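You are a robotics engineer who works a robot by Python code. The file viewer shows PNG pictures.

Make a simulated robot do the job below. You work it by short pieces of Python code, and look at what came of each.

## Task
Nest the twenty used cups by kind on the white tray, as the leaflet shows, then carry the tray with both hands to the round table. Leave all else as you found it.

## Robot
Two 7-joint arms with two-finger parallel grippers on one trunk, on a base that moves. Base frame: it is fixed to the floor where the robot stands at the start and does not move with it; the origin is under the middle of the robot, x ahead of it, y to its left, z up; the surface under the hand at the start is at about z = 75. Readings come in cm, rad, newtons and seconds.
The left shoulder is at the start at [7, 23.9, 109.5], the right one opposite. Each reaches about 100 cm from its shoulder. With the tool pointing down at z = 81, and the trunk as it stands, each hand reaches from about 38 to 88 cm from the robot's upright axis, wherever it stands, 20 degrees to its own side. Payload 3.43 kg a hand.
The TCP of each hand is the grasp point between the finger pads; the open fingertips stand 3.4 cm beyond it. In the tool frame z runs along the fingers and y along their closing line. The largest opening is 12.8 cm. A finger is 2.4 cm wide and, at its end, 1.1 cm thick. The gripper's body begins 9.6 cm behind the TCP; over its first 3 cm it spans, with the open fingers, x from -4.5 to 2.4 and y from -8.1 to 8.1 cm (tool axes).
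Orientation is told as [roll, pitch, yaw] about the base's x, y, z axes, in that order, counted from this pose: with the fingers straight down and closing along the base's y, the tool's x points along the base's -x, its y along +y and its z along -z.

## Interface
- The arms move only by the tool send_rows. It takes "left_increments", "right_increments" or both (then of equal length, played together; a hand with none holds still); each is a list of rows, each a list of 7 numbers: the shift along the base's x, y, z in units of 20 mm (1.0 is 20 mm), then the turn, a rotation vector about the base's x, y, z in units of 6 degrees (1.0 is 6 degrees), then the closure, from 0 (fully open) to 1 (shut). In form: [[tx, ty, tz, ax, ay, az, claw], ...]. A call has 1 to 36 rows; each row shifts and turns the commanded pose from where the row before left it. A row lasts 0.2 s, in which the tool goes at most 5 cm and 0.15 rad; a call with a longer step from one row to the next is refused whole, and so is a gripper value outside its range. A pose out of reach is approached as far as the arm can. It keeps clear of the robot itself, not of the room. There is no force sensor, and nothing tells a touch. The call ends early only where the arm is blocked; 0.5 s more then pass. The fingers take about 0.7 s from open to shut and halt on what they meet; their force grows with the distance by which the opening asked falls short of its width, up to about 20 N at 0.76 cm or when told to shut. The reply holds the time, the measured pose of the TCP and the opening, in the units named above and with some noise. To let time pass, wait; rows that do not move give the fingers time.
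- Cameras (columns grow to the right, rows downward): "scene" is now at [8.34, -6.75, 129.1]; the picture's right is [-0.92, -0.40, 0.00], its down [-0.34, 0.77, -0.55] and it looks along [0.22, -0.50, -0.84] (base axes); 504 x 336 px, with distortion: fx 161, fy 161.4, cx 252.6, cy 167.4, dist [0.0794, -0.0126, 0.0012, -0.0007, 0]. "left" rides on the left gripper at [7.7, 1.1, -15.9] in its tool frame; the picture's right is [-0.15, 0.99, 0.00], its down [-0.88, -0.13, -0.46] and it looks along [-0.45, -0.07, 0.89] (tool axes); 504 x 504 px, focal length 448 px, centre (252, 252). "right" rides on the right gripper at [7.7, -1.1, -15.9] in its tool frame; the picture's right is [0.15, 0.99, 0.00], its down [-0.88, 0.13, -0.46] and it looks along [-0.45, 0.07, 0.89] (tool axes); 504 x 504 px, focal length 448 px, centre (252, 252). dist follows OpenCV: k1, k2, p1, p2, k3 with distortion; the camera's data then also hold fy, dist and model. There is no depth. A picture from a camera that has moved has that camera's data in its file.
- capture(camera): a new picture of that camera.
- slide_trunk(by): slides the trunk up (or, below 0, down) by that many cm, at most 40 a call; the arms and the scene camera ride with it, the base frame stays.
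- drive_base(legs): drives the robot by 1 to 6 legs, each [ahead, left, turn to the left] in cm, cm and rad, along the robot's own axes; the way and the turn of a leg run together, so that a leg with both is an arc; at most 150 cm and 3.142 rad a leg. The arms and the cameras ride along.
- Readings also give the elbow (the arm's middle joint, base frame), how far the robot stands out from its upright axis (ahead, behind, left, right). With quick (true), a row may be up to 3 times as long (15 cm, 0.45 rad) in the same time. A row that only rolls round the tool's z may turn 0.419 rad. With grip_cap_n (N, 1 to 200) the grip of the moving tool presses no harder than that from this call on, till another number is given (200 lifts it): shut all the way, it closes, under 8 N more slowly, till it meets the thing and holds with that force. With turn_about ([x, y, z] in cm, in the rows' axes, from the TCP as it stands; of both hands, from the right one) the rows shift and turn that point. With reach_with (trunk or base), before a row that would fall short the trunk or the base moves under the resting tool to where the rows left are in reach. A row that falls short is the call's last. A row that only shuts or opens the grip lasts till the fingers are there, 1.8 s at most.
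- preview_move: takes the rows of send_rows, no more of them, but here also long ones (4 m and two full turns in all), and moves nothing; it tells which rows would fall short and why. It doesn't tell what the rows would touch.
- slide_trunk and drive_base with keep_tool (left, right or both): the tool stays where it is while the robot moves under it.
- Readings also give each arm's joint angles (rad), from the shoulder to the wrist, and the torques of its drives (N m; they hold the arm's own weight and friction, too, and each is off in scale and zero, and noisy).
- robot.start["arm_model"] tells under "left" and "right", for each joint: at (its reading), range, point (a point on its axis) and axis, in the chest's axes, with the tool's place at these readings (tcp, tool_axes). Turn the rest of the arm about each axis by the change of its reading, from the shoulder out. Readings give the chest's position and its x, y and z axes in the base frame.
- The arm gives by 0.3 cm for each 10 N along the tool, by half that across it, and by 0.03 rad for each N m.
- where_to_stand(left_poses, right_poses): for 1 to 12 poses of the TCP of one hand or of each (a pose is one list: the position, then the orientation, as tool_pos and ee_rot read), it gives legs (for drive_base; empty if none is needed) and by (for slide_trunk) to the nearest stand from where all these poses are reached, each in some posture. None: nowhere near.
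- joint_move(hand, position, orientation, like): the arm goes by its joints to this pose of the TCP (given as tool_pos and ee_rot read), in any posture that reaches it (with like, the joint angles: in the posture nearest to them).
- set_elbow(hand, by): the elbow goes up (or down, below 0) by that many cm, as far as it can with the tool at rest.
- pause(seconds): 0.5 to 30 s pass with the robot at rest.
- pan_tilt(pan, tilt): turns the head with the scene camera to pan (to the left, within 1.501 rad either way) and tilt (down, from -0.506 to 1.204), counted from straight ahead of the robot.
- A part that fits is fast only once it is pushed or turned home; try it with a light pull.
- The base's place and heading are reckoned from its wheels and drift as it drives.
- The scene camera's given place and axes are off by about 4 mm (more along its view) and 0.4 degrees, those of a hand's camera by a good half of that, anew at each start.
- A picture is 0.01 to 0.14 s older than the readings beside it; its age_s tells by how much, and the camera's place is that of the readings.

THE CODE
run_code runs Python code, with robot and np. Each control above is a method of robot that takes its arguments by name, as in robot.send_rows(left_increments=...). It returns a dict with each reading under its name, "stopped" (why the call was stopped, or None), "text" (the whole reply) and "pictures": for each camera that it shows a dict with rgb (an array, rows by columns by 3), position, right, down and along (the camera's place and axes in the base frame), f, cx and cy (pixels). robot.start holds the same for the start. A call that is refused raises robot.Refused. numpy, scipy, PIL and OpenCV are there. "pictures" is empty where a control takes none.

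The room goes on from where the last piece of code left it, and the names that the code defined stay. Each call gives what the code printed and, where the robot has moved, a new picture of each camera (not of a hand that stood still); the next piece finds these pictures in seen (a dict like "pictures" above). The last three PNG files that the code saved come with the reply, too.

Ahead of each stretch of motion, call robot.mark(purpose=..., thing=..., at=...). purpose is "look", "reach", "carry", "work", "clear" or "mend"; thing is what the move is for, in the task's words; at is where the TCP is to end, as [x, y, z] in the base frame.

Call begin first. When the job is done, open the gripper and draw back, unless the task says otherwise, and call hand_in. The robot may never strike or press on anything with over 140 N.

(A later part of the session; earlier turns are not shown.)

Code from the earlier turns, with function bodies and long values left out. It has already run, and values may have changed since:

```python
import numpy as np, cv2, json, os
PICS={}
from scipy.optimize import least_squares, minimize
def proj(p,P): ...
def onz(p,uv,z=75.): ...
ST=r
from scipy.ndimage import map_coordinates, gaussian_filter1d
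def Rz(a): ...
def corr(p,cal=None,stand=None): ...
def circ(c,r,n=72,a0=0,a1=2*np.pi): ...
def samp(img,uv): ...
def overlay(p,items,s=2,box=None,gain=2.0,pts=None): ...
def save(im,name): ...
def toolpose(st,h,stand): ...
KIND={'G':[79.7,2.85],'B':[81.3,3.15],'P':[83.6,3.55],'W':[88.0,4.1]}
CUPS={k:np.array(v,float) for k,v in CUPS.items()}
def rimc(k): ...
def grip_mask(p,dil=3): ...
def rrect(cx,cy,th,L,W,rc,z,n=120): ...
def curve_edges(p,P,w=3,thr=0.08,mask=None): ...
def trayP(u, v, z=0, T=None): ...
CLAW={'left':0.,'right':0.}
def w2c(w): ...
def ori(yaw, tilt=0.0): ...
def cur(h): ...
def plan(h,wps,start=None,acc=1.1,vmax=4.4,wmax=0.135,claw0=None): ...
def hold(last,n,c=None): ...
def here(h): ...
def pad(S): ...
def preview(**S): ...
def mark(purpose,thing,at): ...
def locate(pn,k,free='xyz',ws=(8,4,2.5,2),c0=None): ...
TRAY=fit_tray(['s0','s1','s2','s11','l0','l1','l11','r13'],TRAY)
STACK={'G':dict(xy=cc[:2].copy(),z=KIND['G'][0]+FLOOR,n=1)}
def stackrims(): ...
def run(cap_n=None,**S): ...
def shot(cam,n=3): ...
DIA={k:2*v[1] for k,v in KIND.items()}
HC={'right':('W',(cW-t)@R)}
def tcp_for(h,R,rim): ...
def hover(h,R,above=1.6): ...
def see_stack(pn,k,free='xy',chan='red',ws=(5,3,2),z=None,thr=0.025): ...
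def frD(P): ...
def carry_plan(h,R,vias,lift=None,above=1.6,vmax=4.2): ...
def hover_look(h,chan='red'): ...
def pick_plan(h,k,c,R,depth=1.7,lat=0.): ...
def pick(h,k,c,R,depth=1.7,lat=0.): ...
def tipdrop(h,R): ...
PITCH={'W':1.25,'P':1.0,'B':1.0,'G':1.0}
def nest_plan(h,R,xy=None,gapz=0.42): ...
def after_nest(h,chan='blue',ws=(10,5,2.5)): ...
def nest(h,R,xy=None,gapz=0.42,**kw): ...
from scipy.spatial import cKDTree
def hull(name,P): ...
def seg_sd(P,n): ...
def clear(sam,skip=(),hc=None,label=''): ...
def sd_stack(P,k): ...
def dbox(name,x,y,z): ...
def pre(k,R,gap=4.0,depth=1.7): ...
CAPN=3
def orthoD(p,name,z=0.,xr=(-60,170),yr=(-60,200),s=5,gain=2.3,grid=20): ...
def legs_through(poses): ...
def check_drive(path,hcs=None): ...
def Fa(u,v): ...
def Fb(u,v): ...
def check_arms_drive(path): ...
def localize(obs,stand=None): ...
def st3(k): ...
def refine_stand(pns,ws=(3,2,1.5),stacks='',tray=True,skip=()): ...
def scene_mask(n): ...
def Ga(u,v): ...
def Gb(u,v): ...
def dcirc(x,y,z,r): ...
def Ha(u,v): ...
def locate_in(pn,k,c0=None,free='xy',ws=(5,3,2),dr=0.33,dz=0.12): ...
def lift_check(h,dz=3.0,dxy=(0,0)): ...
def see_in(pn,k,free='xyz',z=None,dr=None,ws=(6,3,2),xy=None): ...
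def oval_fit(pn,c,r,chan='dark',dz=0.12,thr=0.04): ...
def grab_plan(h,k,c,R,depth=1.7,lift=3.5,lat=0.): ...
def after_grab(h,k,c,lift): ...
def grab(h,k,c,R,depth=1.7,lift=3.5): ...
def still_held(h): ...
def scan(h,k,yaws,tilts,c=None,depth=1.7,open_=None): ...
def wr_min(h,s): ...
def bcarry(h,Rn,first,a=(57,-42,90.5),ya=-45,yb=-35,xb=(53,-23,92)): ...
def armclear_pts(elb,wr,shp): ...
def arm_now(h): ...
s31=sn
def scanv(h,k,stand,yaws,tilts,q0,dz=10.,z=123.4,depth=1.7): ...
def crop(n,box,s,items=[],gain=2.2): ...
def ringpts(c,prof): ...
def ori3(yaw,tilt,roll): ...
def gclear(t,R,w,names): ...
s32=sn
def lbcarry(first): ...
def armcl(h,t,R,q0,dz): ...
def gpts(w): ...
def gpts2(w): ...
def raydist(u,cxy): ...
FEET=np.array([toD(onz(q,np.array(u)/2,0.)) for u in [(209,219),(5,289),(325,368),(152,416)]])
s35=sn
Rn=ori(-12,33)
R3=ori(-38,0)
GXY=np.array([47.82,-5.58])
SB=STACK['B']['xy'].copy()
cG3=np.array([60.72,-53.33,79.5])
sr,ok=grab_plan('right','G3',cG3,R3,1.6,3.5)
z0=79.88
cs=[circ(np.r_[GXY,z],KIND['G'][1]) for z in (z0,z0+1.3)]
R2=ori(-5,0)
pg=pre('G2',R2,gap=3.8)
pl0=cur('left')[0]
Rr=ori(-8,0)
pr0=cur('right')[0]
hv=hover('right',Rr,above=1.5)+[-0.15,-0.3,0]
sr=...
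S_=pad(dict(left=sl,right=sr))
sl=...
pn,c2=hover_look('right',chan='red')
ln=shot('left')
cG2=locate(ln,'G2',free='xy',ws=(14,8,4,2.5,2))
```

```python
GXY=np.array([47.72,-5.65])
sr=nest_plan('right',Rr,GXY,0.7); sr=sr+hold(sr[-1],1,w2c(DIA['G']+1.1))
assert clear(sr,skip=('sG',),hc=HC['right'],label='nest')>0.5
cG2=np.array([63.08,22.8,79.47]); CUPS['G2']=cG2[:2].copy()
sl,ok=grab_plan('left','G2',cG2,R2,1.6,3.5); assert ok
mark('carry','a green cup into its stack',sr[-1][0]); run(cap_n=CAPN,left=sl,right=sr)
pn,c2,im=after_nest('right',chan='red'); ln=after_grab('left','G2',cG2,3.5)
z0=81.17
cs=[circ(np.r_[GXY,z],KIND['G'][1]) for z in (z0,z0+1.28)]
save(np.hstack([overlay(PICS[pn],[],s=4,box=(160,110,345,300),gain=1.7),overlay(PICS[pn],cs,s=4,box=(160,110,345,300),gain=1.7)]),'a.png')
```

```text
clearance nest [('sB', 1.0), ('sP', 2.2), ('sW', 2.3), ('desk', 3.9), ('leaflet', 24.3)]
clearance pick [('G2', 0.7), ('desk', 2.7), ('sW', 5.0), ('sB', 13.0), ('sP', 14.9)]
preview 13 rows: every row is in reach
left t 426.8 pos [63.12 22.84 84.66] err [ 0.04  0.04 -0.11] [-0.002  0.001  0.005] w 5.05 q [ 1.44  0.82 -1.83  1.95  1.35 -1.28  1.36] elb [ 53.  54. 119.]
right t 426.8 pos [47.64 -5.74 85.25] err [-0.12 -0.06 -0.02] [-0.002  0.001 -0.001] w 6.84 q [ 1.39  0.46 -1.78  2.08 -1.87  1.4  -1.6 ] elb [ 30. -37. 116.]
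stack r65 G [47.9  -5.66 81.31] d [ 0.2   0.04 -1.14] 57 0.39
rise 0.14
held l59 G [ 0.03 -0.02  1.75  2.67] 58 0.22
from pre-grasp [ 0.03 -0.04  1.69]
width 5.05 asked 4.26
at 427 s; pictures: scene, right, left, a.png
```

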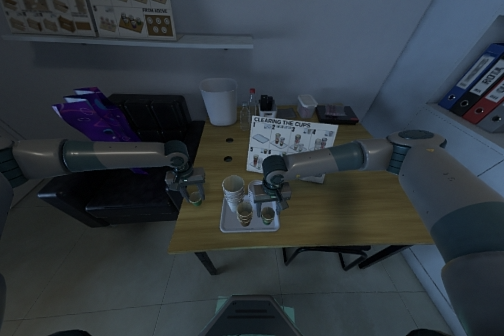

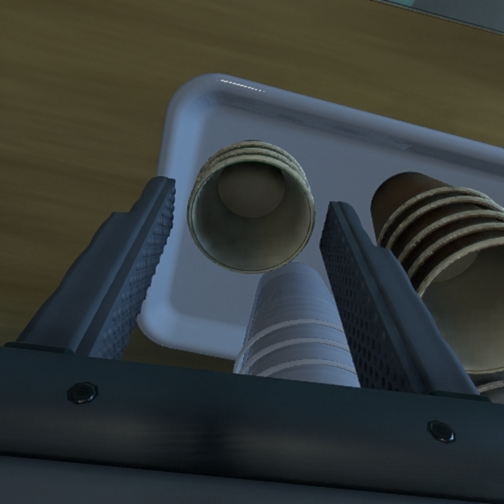

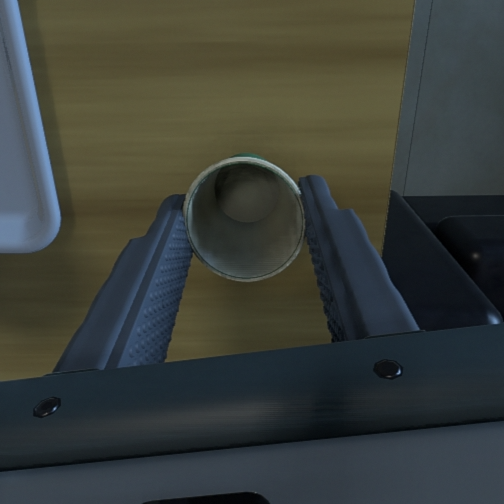

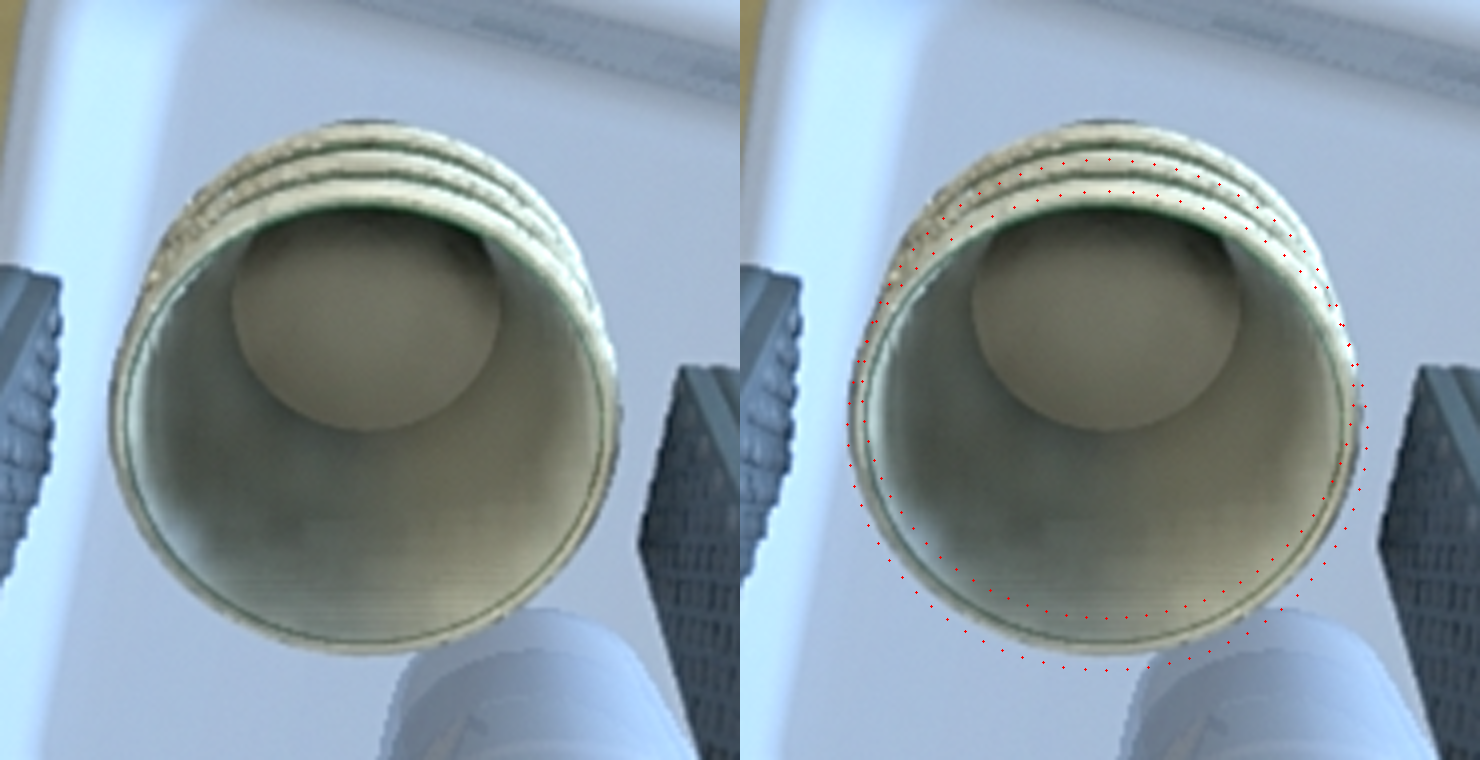

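```python
STACK['G']['z']=82.35; STACK['G']['xy']=np.array([47.66,-5.68])
print(TRAY)
save(np.hstack([overlay(PICS['l57'],[],s=5,box=(100,20,250,170),gain=1.3),overlay(PICS['l57'],[],s=5,box=(150,150,300,300),gain=1.3)]),'a.png')
save(np.hstack([overlay(PICS['r56'],[],s=5,box=(340,50,490,240),gain=1.4),overlay(PICS['r65'],[],s=5,box=(125,60,275,250),gain=1.4)]),'b.png')
```

```text
[53.28800678  0.69406344 -0.23822062 25.46399145 18.17040938  2.72847512 76.46386268]
at 427 s; pictures: a.png, b.png
```

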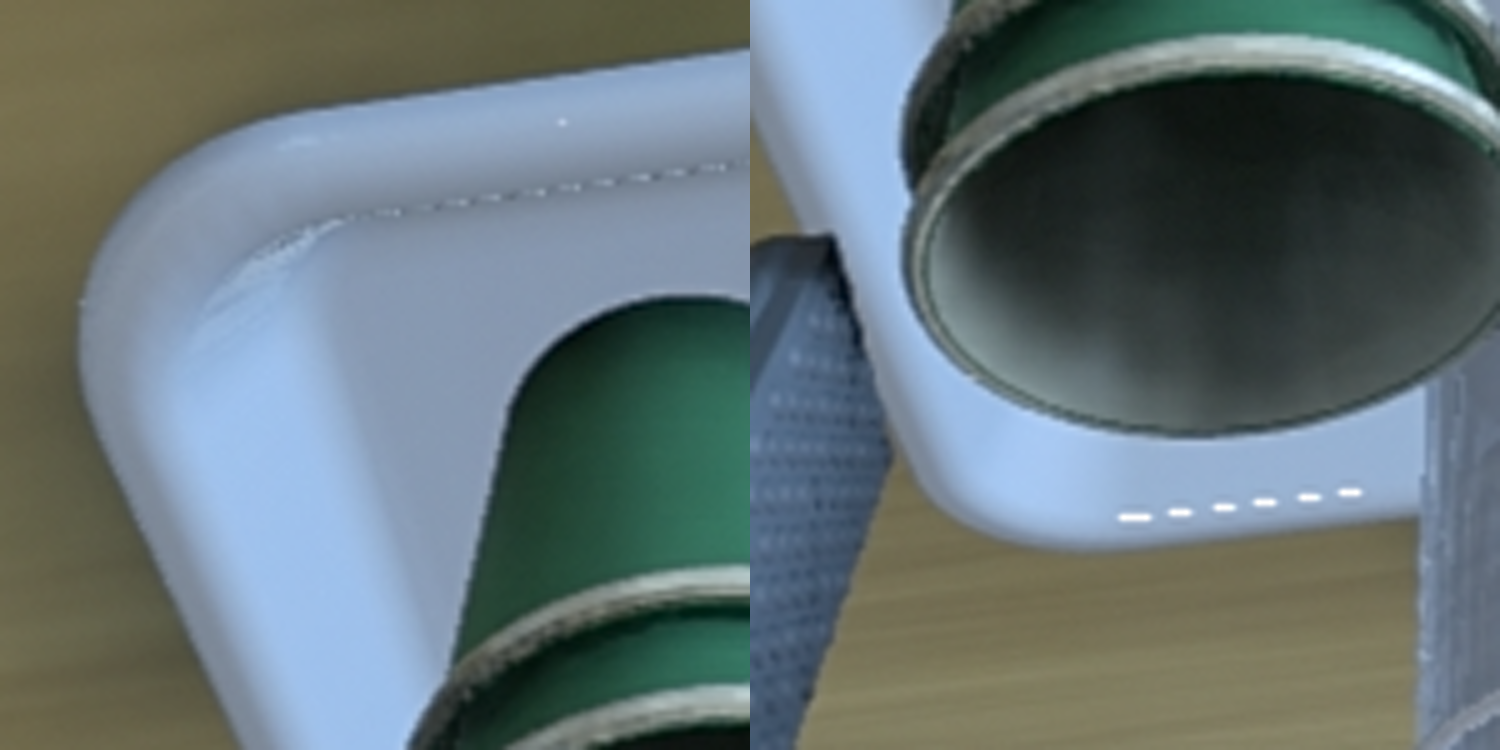

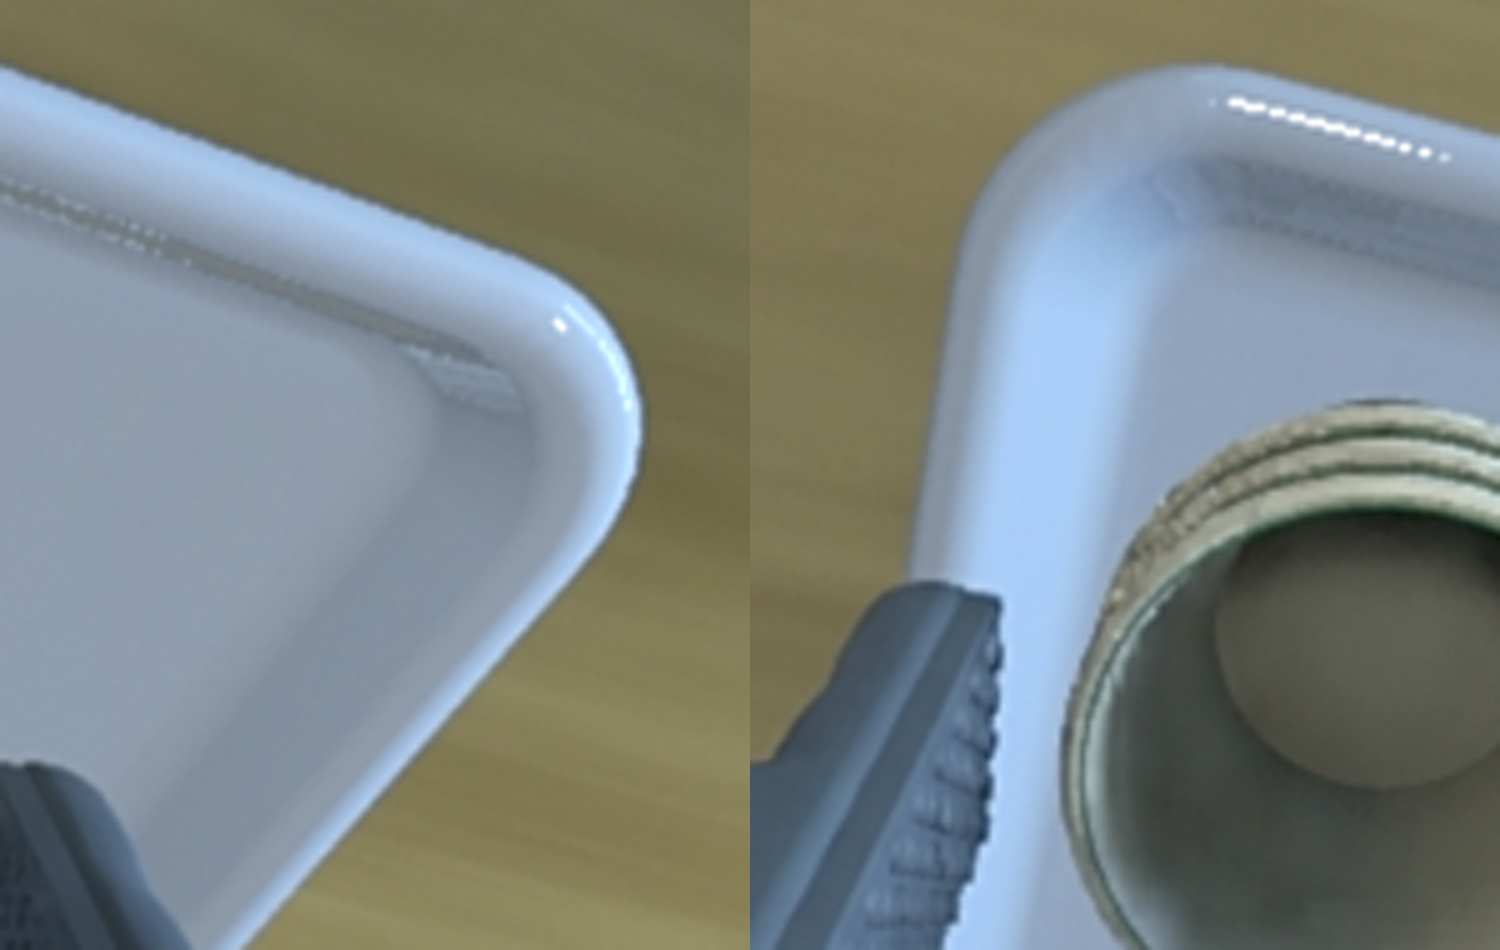

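```python
def tray_rays(n,T=None,w=9):
    T=TRAY if T is None else T; p=PICS[n]; q=corr(p); P=rrect(*T,n=400)
    if ((P-q['position'])@q['along']).min()<3: return []
    i,e,nn=curve_edges(p,P,w,thr=0.1,mask=grip_mask(p,4)); out=[]
    L=(P[i]-[T[0],T[1],0])@Rz(T[2]); cam=(q['position']-[T[0],T[1],0])@Rz(T[2])
    img=p['rgb'].astype(float); o=np.stack([samp(img[...,k],e+4*nn) for k in range(3)],-1); ins=np.stack([samp(img[...,k],e-4*nn) for k in range(3)],-1)
    good=(o[:,0]>1.25*o[:,2])&(ins[:,2]>1.1*ins[:,0])
    for nm,ax,sg,half,oth in (('near',0,-1,T[4]/2,T[3]/2),('far',0,1,T[4]/2,T[3]/2),('left',1,1,T[3]/2,T[4]/2),('right',1,-1,T[3]/2,T[4]/2)):
        m=good&(np.abs(sg*L[:,ax]-half)<0.01)&(np.abs(L[:,1-ax])<oth-T[5]-0.2)
        if m.sum()<12: continue
        G=(np.array([onz(q,u,76.5) for u in e[m]])-[T[0],T[1],0])@Rz(T[2]); s=sg*G[:,ax]-half
        k=np.abs(s-np.median(s))<0.2; fit=np.polyfit(G[k,1-ax],s[k],1)
        ang=np.degrees(np.arctan2(sg*cam[ax]-half-np.median(s),cam[2]-76.5))
        out.append((n,nm,round(float(np.median(s)),2),round(float(ang),1),round(float(np.degrees(fit[0])),2),int(k.sum()),round(float(np.hypot(sg*cam[ax]-half,cam[2]-76.5)))))
    return out
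RAYS=[]
for n in PICS:
    if n[0] in 'lr':
        try: RAYS+=tray_rays(n)
        except Exception as ex: pass
print(len(RAYS))
for nm in ('near','far','left','right'):
    print(nm,[(r[0],r[3],r[2]) for r in sorted(RAYS,key=lambda r:r[3]) if r[1]==nm])
```

```text
133
near [('l30', -23.8, -0.11), ('l38', -23.4, -0.21), ('l20', -21.8, -0.16), ('r48', -20.4, -0.15), ('l44', -20.3, -0.23), ('l33', -20.0, -0.19), ('l50', -19.9, -0.33), ('r52', -19.4, -0.18), ('l29', -19.1, -0.09), ('l37', -19.0, -0.11), ('r47', -16.4, -0.16), ('r51', -16.2, -0.19), ('l26', -11.0, -0.06), ('r23', -8.4, -0.18), ('r22', -7.0, -0.08), ('l25', -6.8, -0.13), ('l24', -5.0, -0.21), ('r43', -1.0, -0.18), ('l40', 1.4, -0.04), ('r24', 1.7, -0.09), ('l41', 2.7, -0.26), ('r64', 5.4, -0.18), ('l13', 6.1, -0.21), ('r65', 6.2, -0.12), ('r13', 7.1, -0.15), ('l14', 7.1, -0.21), ('r14', 7.7, -0.13), ('l15', 8.9, -0.17), ('r61', 9.2, 0.01), ('l16', 10.7, -0.12), ('r59', 12.6, -0.15), ('r60', 14.1, -0.13), ('r55', 20.2, -0.27), ('r56', 23.7, -0.25), ('l39', 24.2, 0.05), ('l57', 33.7, -0.14), ('l19', 38.9, 0.16)]
far [('l57', -60.5, 0.18), ('r56', -53.9, 0.27), ('r60', -45.7, 0.11), ('r13', -41.8, 0.08), ('r65', -40.4, -0.01), ('l15', -36.8, 0.08), ('r64', -36.5, 0.05), ('l18', -28.5, 0.11), ('r42', -28.4, 0.04), ('l17', -26.1, 0.09), ('r24', -25.7, 0.03), ('r23', -25.3, 0.02), ('l40', -24.5, -0.03), ('l25', -24.3, -0.01), ('r36', -23.6, 0.1), ('r43', -22.9, 0.07), ('r41', -22.6, 0.05), ('l24', -19.2, 0.06), ('r31', -19.1, 0.06), ('r27', -19.0, 0.09), ('l26', -16.6, -0.12), ('r44', -15.6, 0.04), ('l30', -13.2, -0.1), ('r48', -12.4, 0.04), ('r52', -12.4, 0.04), ('l33', -11.4, 0.11), ('r47', -10.5, 0.04), ('l29', -10.3, -0.05), ('l38', -10.2, 0.03), ('r51', -9.8, 0.11), ('l37', -8.2, -0.05), ('l20', -3.2, 0.02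), ('l0', 1.8, 0.22), ('l1', 1.8, 0.05)]
left [('r56', -35.6, -0.19), ('r55', -29.9, -0.21), ('r60', -29.7, -0.25), ('r59', -26.2, -0.2), ('l14', -21.8, 0.04), ('r24', -20.2, -0.06), ('l13', -19.8, 0.08), ('r42', -18.1, -0.04), ('r18', -14.5, 0.1), ('r36', -14.2, -0.03), ('r41', -14.1, -0.02), ('r32', -13.2, -0.1), ('r17', -12.6, 0.1), ('r27', -9.7, -0.01), ('r31', -9.7, 0.1), ('r23', -7.0, 0.11), ('r22', -4.9, 0.09), ('l26', -1.0, 0.03), ('l20', 3.2, 0.06), ('l25', 4.8, 0.01), ('l41', 11.2, -0.09), ('l40', 12.9, 0.11), ('l15', 15.5, 0.32), ('l16', 19.6, 0.3), ('l58', 23.1, 0.3), ('l59', 24.8, 0.27), ('l11', 26.0, 0.26)]
right [('l25', -42.0, 0.33), ('l41', -39.2, 0.55), ('l54', -36.4, 0.45), ('l33', -36.3, 0.24), ('l14', -36.0, 0.03), ('l20', -35.1, 0.04), ('l24', -34.3, 0.12), ('l26', -34.3, -0.01), ('l30', -33.5, 0.1), ('l13', -32.8, -0.02), ('l38', -30.6, 0.11), ('r22', -29.5, 0.01), ('l45', -29.3, 0.24), ('l46', -29.3, 0.23), ('l47', -27.8, 0.37), ('l51', -26.9, 0.34), ('r31', -24.9, -0.01), ('r27', -24.7, 0.06), ('l44', -24.4, 0.22), ('l18', -24.1, 0.06), ('l50', -23.4, 0.27), ('r59', -22.4, 0.29), ('l17', -21.7, -0.03), ('l57', -20.3, -0.04), ('l56', -16.6, -0.12), ('r24', -15.1, 0.17), ('r14', -11.6, 0.01), ('r13', -10.8, 0.07), ('r65', -8.0, 0.02), ('r64', -6.3, -0.02), ('l35', 0.7, 0.27), ('l36', 0.7, 0.23), ('r61', 9.3, 0.08), ('r43', 19.6, 0.08), ('r44', 24.2, 0.36)]
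at 427 s; pictures: none, as the robot has not moved
```

```python
TRAY[4]=18.05; TRAY[:2]=trayP(0,0.08)[:2]
AL=35.
def tray_grip(h,s,hh,T=None,al=AL):
    # tip centre at s (outward from the lip's edge) and hh above the desk, middle of the short side
    T=TRAY if T is None else T; sg=1 if h=='right' else -1; R=ori3(np.degrees(T[2]),0,sg*al)
    C=trayP(sg*(T[3]/2+s),0.25,75.2+hh,T); return C-R[:,2]*3.4,R
tr,RTr=tray_grip('right',-0.86,1.42); tl_,RTl=tray_grip('left',-0.86,1.42)
for h,t,R in (('right',tr,RTr),('left',tl_,RTl)):
    a,q,pts=armcl(h,t,R,ST[h+'_joint angles'],16); print(h,np.round(t,2),np.round(q,2),np.round(pts[3]),a,end=' '); clear([(t-R[:,2]*d,R,w2c(2.4)) for d in (0,2,4)])
pr0=cur('right')[0]; wait=tr-RTr[:,2]*5+(trayP(8,0)-trayP(0,0))+[0,0,0.5]
sr=plan('right',[dict(p=pr0+[0,-0.3,3.6],r=2,R=Rr,c=CLAW['right']),dict(p=[47.3,-13,89.5],r=4),dict(p=wait,R=RTr,c=w2c(2.4))],vmax=4.0)
Rn=ori(-12,0); hv=hover('left',Rn,above=1.5)+[-0.15,-0.3,0]; pl0=cur('left')[0]
sl=plan('left',[dict(p=pl0+[-1,0,9],r=6,R=R2),dict(p=[50,15,100.5],r=7),dict(p=[46.3,-5,99],r=5,R=Rn),dict(p=hv+[-0.5,-0.3,3],r=2,v=3),dict(p=hv,R=Rn,v=2.2)],vmax=3.8)
print(len(sl),len(sr),wr_min('left',sl),wr_min('right',sr)); clear(sr,label='right',skip=('sG',)); clear(sr[:4]); clear(sl,hc=HC['left'],label='left')
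def hands_gap(sl,sr):
    S_=pad(dict(left=sl,right=sr)); return round(min(cKDTree(a[0]+gpts(12.8*(1-a[2]))@a[1].T).query(b_[0]+gpts(12.8*(1-b_[2]))@b_[1].T)[0].min() for a,b_ in zip(S_['left'],S_['right'])),1)
print(hands_gap(sl,sr),hands_gap([(hv-[0,0,4],Rn,w2c(7))],sr[-1:])); r=preview(left=sl,right=sr)
```

```text
right [ 50.35 -12.82  79.41] [ 1.31  0.82 -1.93  1.88 -1.51  0.59 -2.29] [ 27. -48. 115.] 21.9 clearance  [('desk', 0.1), ('sG', 1.5), ('sP', 4.5), ('sB', 9.7), ('sW', 13.1)]
left [56.87 14.05 79.41] [ 1.31  0.86 -1.94  1.92  1.56 -0.57  0.96] [ 54.  56. 115.] 23.9 clearance  [('desk', 0.1), ('sW', 1.0), ('sB', 6.3), ('sP', 10.5), ('sG', 15.3)]
18 11 (np.float64(39.1), np.float64(51.4)) (np.float64(43.1), np.float64(50.9))
clearance right [('sB', 1.1), ('sW', 2.7), ('sP', 2.8), ('desk', 4.7), ('leaflet', 15.9)]
clearance  [('sG', 0.4), ('sB', 1.1), ('sW', 2.7), ('sP', 2.8), ('desk', 7.1)]
clearance left [('sG', 1.4), ('sP', 2.5), ('sW', 3.0), ('sB', 3.2), ('desk', 4.0)]
8.2 7.7
preview 18 rows: every row is in reach
at 427 s; pictures: scene
```

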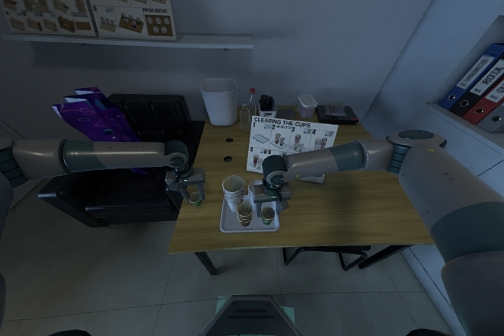

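```python
mark('carry','a green cup to its stack',hv); run(left=sl,right=sr); still_held('left')
pn,c2=hover_look('left',chan='red'); c2=see_stack(pn,'G',chan='red',ws=(10,7,4,2)); c3=see_stack(pn,'G',chan='blue',ws=(10,7,4,2))
rn=shot('right',4); rW=rn; print(tray_rays(rn))
save(overlay(PICS[rn],[rrect(*TRAY)]+stackrims(),s=2,gain=1.6),'b.png')
```

```text
preview 18 rows: every row is in reach
left t 431.7 pos [47.58 -5.97 89.92] err [ 0.04 -0.    0.05] [0.009 0.001 0.002] w 5.05 q [ 1.52  0.12 -1.79  1.88  1.46 -1.38  1.84] elb [ 56.  24. 121.]
right t 431.7 pos [ 47.86 -23.31  83.97] err [ 0.07  0.07 -0.04] [-0.004 -0.003  0.001] w 2.33 q [ 1.17  1.07 -1.6   1.9  -1.38  0.86 -2.54] elb [  7. -50. 115.]
stack l60 G [47.73 -5.57 82.35] d [0.07 0.11 0.  ] 20 0.23
stack l60 G [47.73 -5.58 82.35] d [0.07 0.1  0.  ] 21 0.3
stack l60 G [47.73 -5.57 82.35] d [0.07 0.11 0.  ] 20 0.29
[('r66', 'far', -0.01, -40.1, -0.25, 53, 26), ('r66', 'right', 0.24, 47.5, 0.06, 50, 29)]
at 432 s; pictures: scene, right, left, a.png, b.png
```

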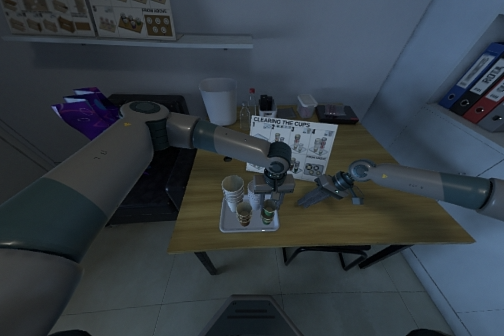

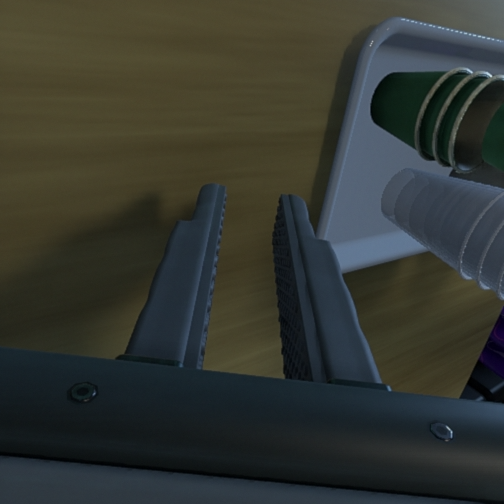

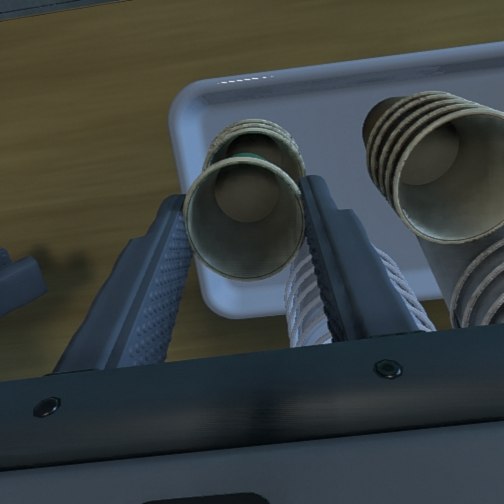

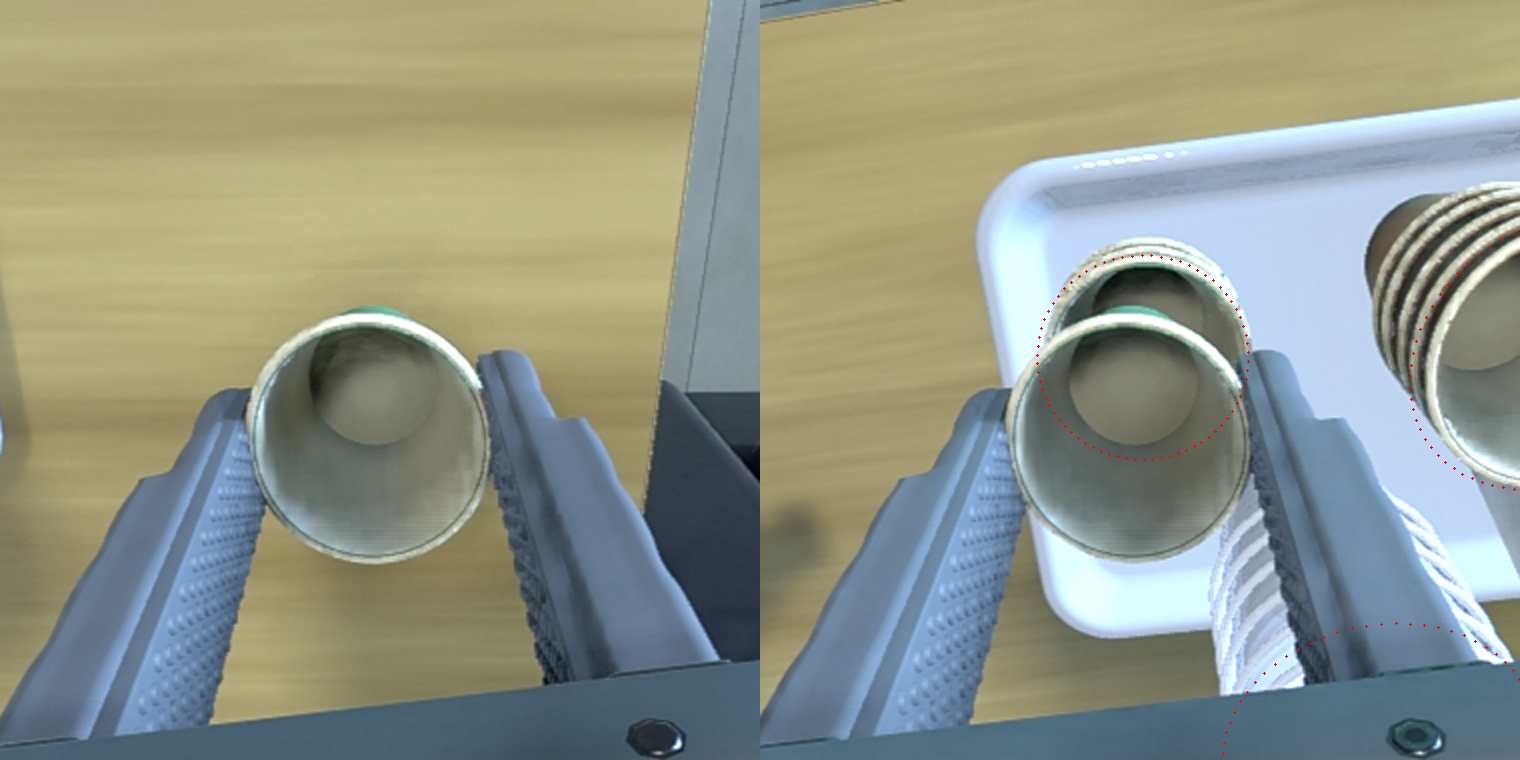

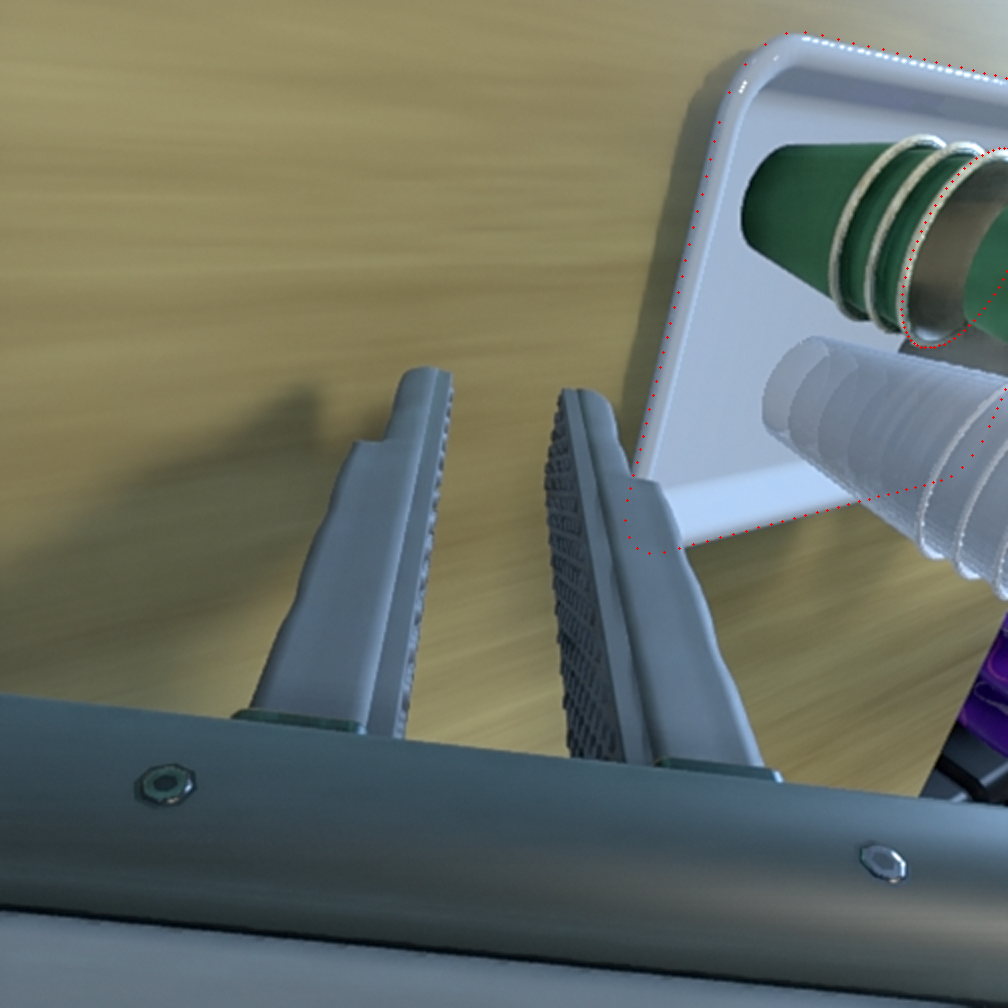

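```python
GXY=np.array([47.72,-5.58])
sl=nest_plan('left',Rn,GXY,0.6); sl=sl+hold(sl[-1],1,w2c(DIA['G']+1.1))
assert clear(sl,skip=('sG',),hc=HC['left'],label='nest')>0.5
mark('carry','a green cup into its stack',sl[-1][0]); run(left=sl)
pn,c2,im=after_nest('left',chan='red'); rn=shot('right',4); rW2=rn
z0=82.35
cs=[circ(np.r_[GXY,z],KIND['G'][1]) for z in (z0,z0+1.25)]
save(np.hstack([overlay(PICS[pn],[],s=4,box=(155,110,340,300),gain=1.7),overlay(PICS[rn],[],s=4,box=(319,10,504,200),gain=1.9)]),'a.png')
```

```text
clearance nest [('sB', 0.9), ('sP', 2.2), ('sW', 3.0), ('desk', 5.1), ('leaflet', 24.9)]
preview 8 rows: every row is in reach
left t 433.6 pos [47.65 -5.64 86.41] err [-0.11 -0.08  0.06] [-0.005 -0.001  0.001] w 6.81 q [ 1.47  0.13 -1.83  1.87  1.38 -1.34  1.84] elb [ 55.  25. 118.]
stack l61 G [47.95 -5.8  82.39] d [ 0.29 -0.12 -1.24] 53 0.46
rise 0.04
at 434 s; pictures: scene, left, a.png
```

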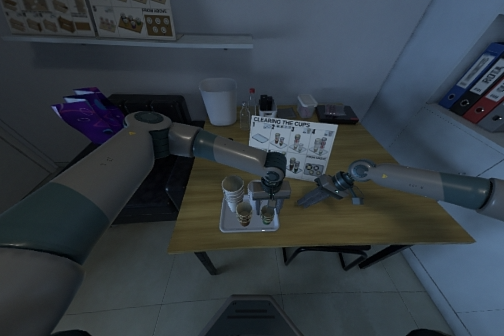

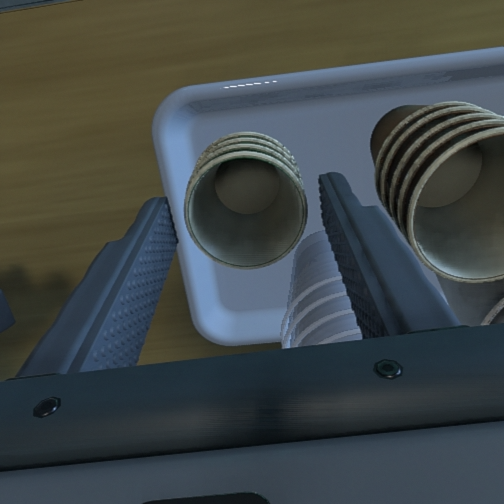

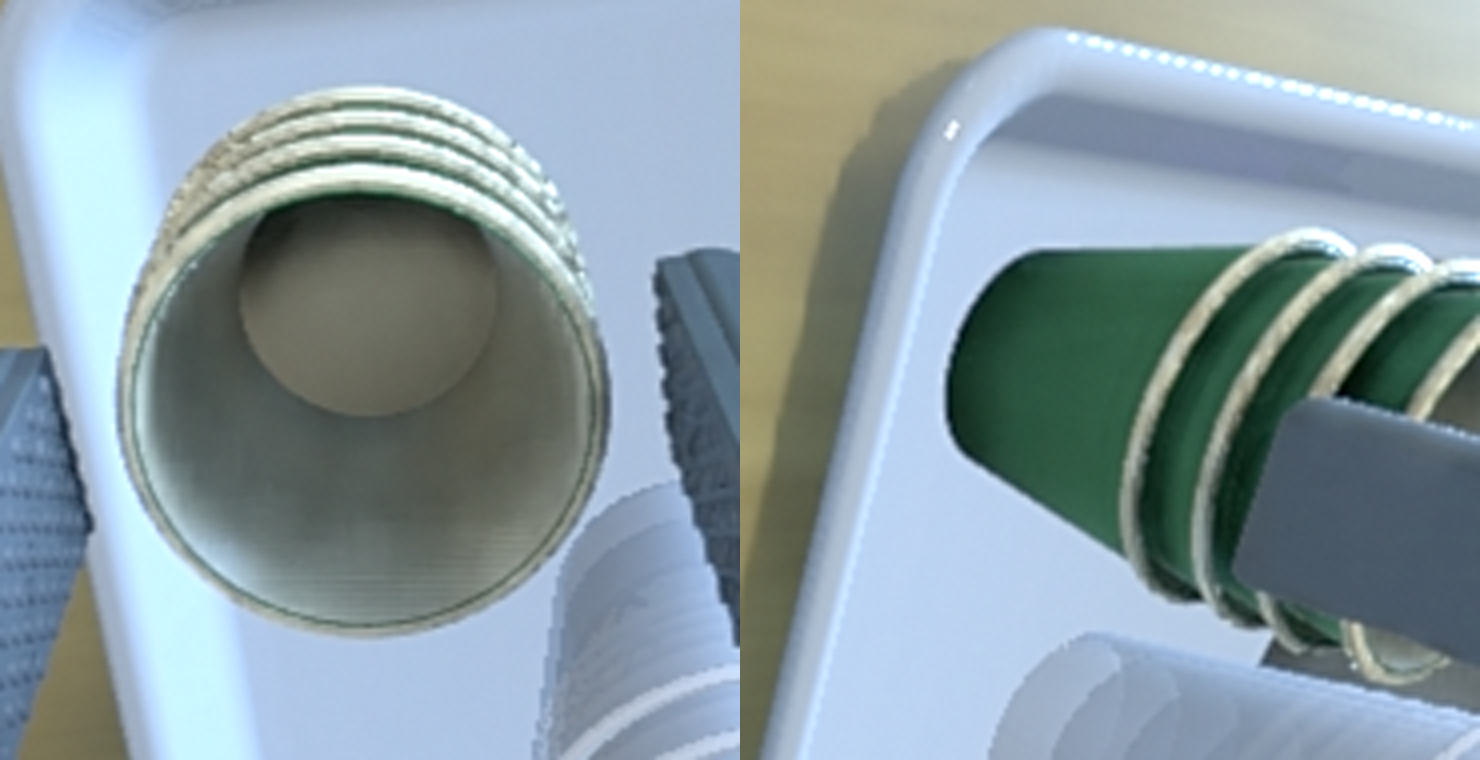

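```python
STACK['G']['z']=83.5; STACK['W']['xy']=np.array([57.6,6.2]); STACK['B']['xy']=np.array([49.8,3.55]); print(STACK)
for al in (32,35,38,41):
    t,R=tray_grip('left',-0.86,1.35,al=al); G=gpts(2.4); d=sd_stack(t+G@R.T,'W'); i=d.argmin(); body=G[:,2]<-9.5
    print(al,round(d[i],2),G[i],'body',round(d[body].min(),2),'low body corner',round((t+G@R.T)[body][:,2].min()-75.2,1))
# round table top from the outline in head pictures
def table_edges(n,cD,z,Rr_,w=4):
    p=PICS[n]; q=corr(p); P=circ(np.r_[frD(cD),z],Rr_,120); uv=proj(q,P); t=np.roll(uv,-1,0)-np.roll(uv,1,0); nn=np.stack([t[:,1],-t[:,0]],-1); nn/=np.linalg.norm(nn,axis=1,keepdims=True); nn*=np.sign(((uv-uv.mean(0))*nn).sum(1))[:,None]
    im=p['rgb'].astype(float); img=np.log(im[...,0]+10)-np.log(im[...,2]+10); ss=np.arange(-w-2,w+2.01,0.1); pts=uv[:,None]+ss[None,:,None]*nn[:,None]
    g=-gaussian_filter1d(samp(img,pts),6,axis=1,order=1)*10; g[:,np.abs(ss)>w]=-1; i=g.argmax(1); ok=(g[np.arange(len(P)),i]>0.12)&(np.abs(ss[i])<w-0.1)
    near=((P-P.mean(0))[:,:2]@(q['position']-P.mean(0))[:2])>0
    return np.where(ok)[0],(uv+ss[i][:,None]*nn)[ok],nn[ok],near[ok]
def fit_table(names,x0,ws=(6,3,2),fixxy=False):
    x=np.array(x0,float)
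    for w in ws:
        obs=[(n,)+table_edges(n,x[:2],x[2],x[3],w) for n in names]
        def f(y):
            out=[]
            for n,i,e,nn,near in obs:
                P=circ(np.r_[frD(y[:2]),y[2]],y[3],120)[i]; P[near,2]-=y[4]; out.append(((proj(corr(PICS[n]),P)-e)*nn).sum(1))
            return np.r_[np.concatenate(out),(y[4]-1.8)*3,(y[:2]-x0[:2])*(3 if fixxy else 0.01)]
        s_=least_squares(f,x,loss='cauchy',f_scale=0.5); x=s_.x
    print(np.round(x,2),[len(o[1]) for o in obs],round(np.median(np.abs(s_.fun)),2)); return x
names=[s31,s32,s35,'s28']
TB=fit_table(names,[-40.2,-75.3,75,31,1.8]); TB2=fit_table(names,np.r_[-40.2,-75.3,TB[2:]],fixxy=True)
cs=[circ(np.r_[frD(TB[:2]),TB[2]],TB[3],60),np.array([np.r_[frD(f_[:2]),0] for f_ in FEET])]
save(np.hstack([overlay(PICS[s31],cs,s=5,box=(330,115,490,235),gain=1.8),overlay(PICS[s35],cs,s=5,box=(255,90,375,210),gain=1.8)]),'a.png')
```

```text
{'G': {'xy': array([47.66, -5.68]), 'z': 83.5, 'n': 4}, 'B': {'xy': array([49.8 ,  3.55]), 'z': 86.4, 'n': 5}, 'P': {'xy': array([55.82, -3.05]), 'z': 90.2, 'n': 6}, 'W': {'xy': array([57.6,  6.2]), 'z': 93.2, 'n': 5}}
32 0.77 [-1.2 -2.3  3.4] body 1.27 low body corner 8.1
35 0.82 [-1.2 -2.3  3.4] body 2.07 low body corner 7.4
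38 0.87 [-1.2 -2.3  3.4] body 2.87 low body corner 6.6
41 0.93 [-1.2 -2.3  3.4] body 3.66 low body corner 5.8
[-41.31 -77.35  76.67  30.42   0.49] [91, 118, 119, 116] 0.2
[-40.2  -75.34  77.68  29.94   0.52] [92, 118, 119, 117] 0.2
at 434 s; pictures: a.png
```

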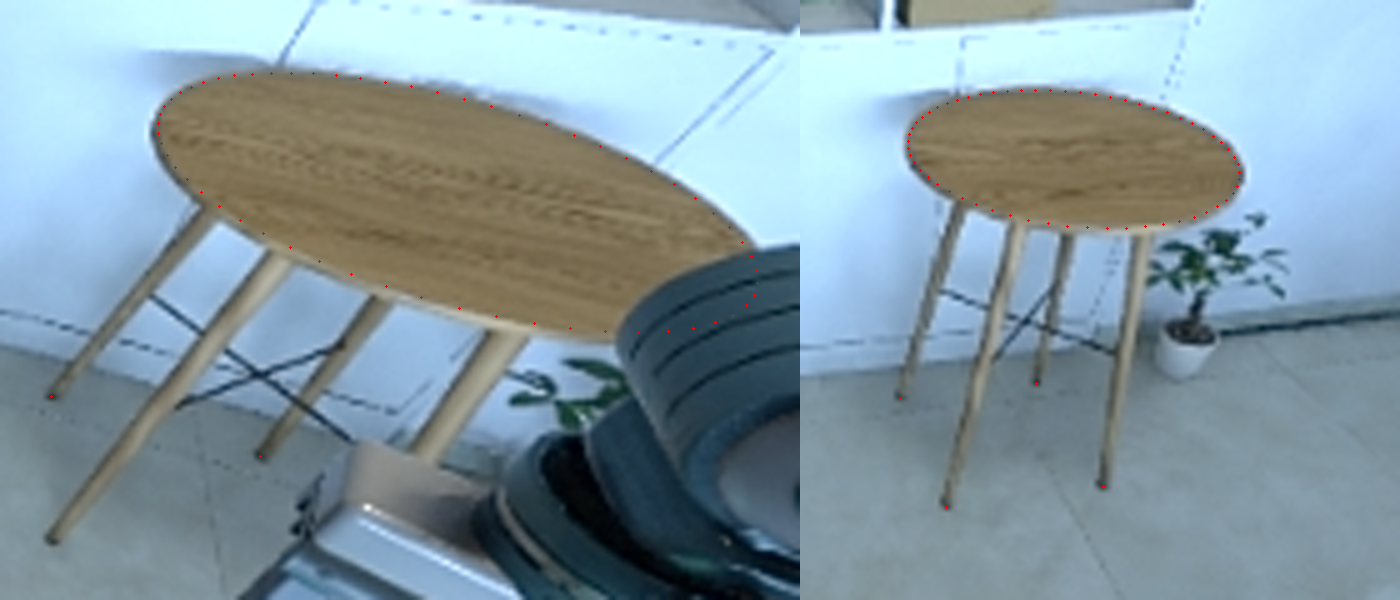

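```python
WA=2.3
tr,RTr=tray_grip('right',-0.86,1.35); tl_,RTl=tray_grip('left',-0.86,1.35)
pgr=tr-RTr[:,2]*3.3; pgl=tl_-RTl[:,2]*3.3; pl0=cur('left')[0]; pr0=cur('right')[0]
sl=plan('left',[dict(p=pl0+[-0.3,-0.2,6],r=3,R=Rn,c=CLAW['left']),dict(p=[47,-2,95],r=4),dict(p=[48.5,12,95.5],r=6,R=ori3(-13,0,-15),c=w2c(3.5)),dict(p=pgl-RTl[:,2]*6+[-1,0.5,0],r=4,R=RTl),dict(p=pgl,R=RTl,c=w2c(WA),v=2.5)],vmax=4.0)
sr=hold(here('right'),7)+plan('right',[dict(p=pgr,R=RTr,c=w2c(WA),v=2.2)])
print(len(sl),len(sr),wr_min('left',sl)); clear(sl,label='left',skip=('sG',)); clear(sl[5:]); clear(sr,label='right'); print(hands_gap(sl,sr)); r=preview(left=sl,right=sr)
```

```text
16 14 (np.float64(37.7), np.float64(51.6))
clearance left [('sB', 1.2), ('sW', 2.3), ('sP', 2.7), ('desk', 2.8), ('armchair', 23.2)]
clearance  [('sW', 2.3), ('desk', 2.8), ('sB', 4.8), ('sP', 4.8), ('sG', 8.5)]
clearance right [('sG', 2.5), ('desk', 2.8), ('sP', 6.0), ('sB', 11.2), ('sW', 14.9)]
8.0
preview 16 rows: every row is in reach
at 434 s; pictures: scene
```

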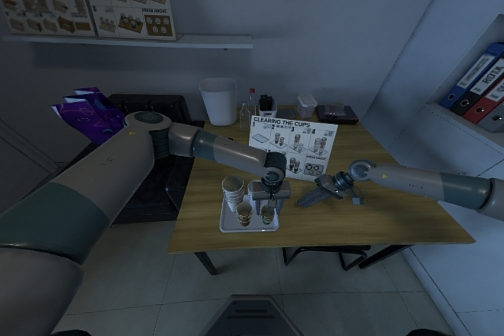

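```python
mark('reach','the white tray',pgl); run(left=sl,right=sr)
ln=shot('left',5); rn=shot('right',5); lP,rP=ln,rn
print(tray_rays(ln)); print(tray_rays(rn))
save(np.hstack([overlay(PICS[rn],[rrect(*TRAY)],s=2,box=(124,0,504,400),gain=1.7),overlay(PICS[ln],[rrect(*TRAY)],s=2,box=(0,0,380,400),gain=1.7)]),'a.png')
```

```text
preview 16 rows: every row is in reach
left t 438.1 pos [57.4  16.01 81.95] err [ 0.08  0.12 -0.09] [-0.002  0.     0.002] w 2.32 q [ 1.22  0.95 -1.74  1.97  1.57 -0.71  0.91] elb [ 49.  59. 114.]
right t 438.1 pos [ 49.86 -14.75  82.08] err [-0.04 -0.09  0.05] [ 0.001 -0.     0.002] w 2.33 q [ 1.17  0.9  -1.65  1.93 -1.55  0.79 -2.29] elb [ 13. -47. 112.]
[('l62', 'near', -0.05, -5.4, -0.14, 67, 18), ('l62', 'left', 0.24, 36.8, -0.13, 58, 22), ('l62', 'right', -1.23, -64.9, 39.1, 4, 43)]
[('r68', 'near', -0.01, -4.9, -0.45, 15, 18), ('r68', 'far', -0.05, -43.0, -0.15, 13, 24), ('r68', 'right', 0.19, 35.6, 0.05, 69, 22)]
at 438 s; pictures: scene, right, left, a.png
```

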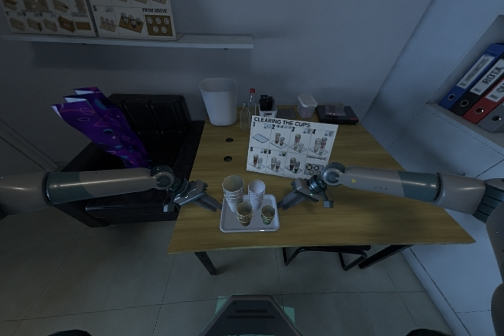

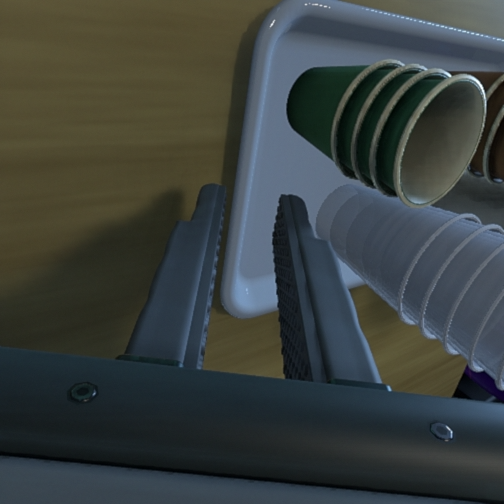

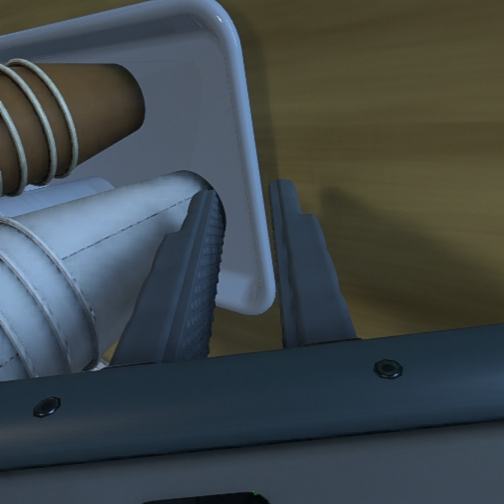

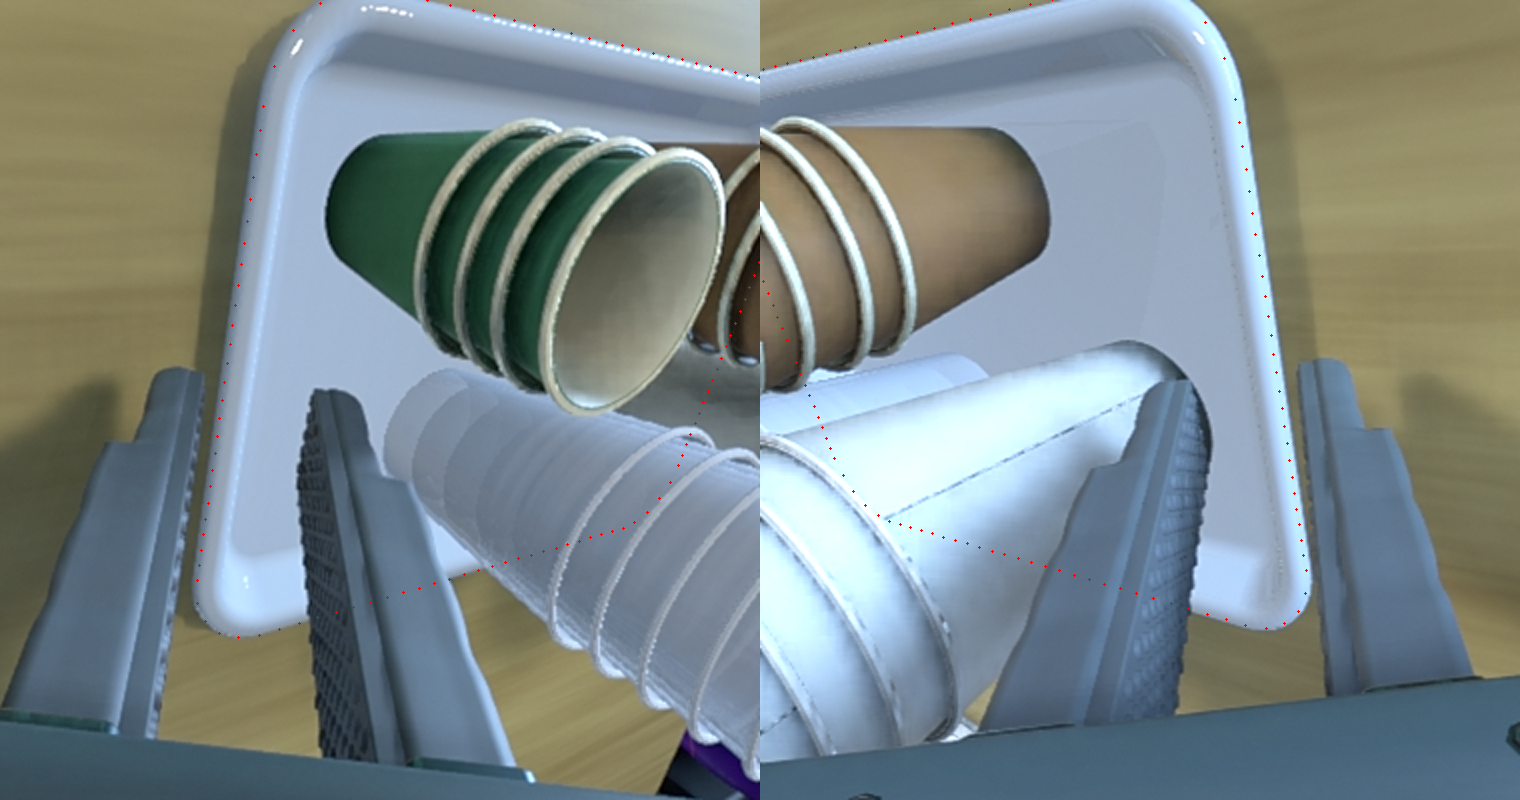

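```python
def lip_gap(n,h):
    p=PICS[n]; q=corr(p); t,R=toolpose(p['st'],h,p['stand']) if 'st' in p else cur(h)
    sg=1 if h=='right' else -1; P=np.array([trayP(sg*(TRAY[3]/2),v,76.3) for v in np.linspace(-6,6,60)])
    uv=proj(q,P); d=uv[-1]-uv[0]; nn=np.array([d[1],-d[0]])/np.linalg.norm(d); 
    if nn@(uv.mean(0)-proj(q,trayP(0,0,76.3)))<0: nn=-nn
    img=np.log(p['rgb'][...,2].astype(float)+30); ss=np.arange(-7,5.01,0.1); g=-gaussian_filter1d(samp(img,uv[:,None]+ss[None,:,None]*nn),6,axis=1,order=1)*10
    e=uv+ss[g.argmax(1)][:,None]*nn; G=np.array([onz(q,u,76.3) for u in e]); L=(G-t)@R
    k=np.abs(L[:,1]-np.median(L[:,1]))<0.12; f=np.polyfit(L[k,0],L[k,1],1); fz=np.polyfit(L[k,0],L[k,2],1)
    print(h,'lip in tool frame: y',round(f[1],2),'slope deg',round(np.degrees(f[0]),2),'z',round(fz[1],2),k.sum(),'half opening',ST[h+'_width']/2); return f[1],fz[1]
yr,zr=lip_gap(rP,'right'); yl,zl=lip_gap(lP,'left')
def padpts(h):
    t,R=cur(h); w=ST[h+'_width']/2
    return [t+np.array([[1.2,sg*y,z] for z in np.arange(-3,3.41,0.4) for y in (w,)]+[[1.2,sg*(w+1.1),3.4]])@R.T for sg in (1,-1)]
save(np.hstack([overlay(PICS[rP],padpts('right'),s=6,box=(190,170,315,280),gain=1.9),overlay(PICS[lP],padpts('left'),s=6,box=(185,170,310,280),gain=1.9)]),'a.png')
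```

```text
right lip in tool frame: y -0.84 slope deg 0.14 z 6.48 60 half opening 1.165
left lip in tool frame: y 0.77 slope deg 0.21 z 6.36 60 half opening 1.16
at 438 s; pictures: a.png
```

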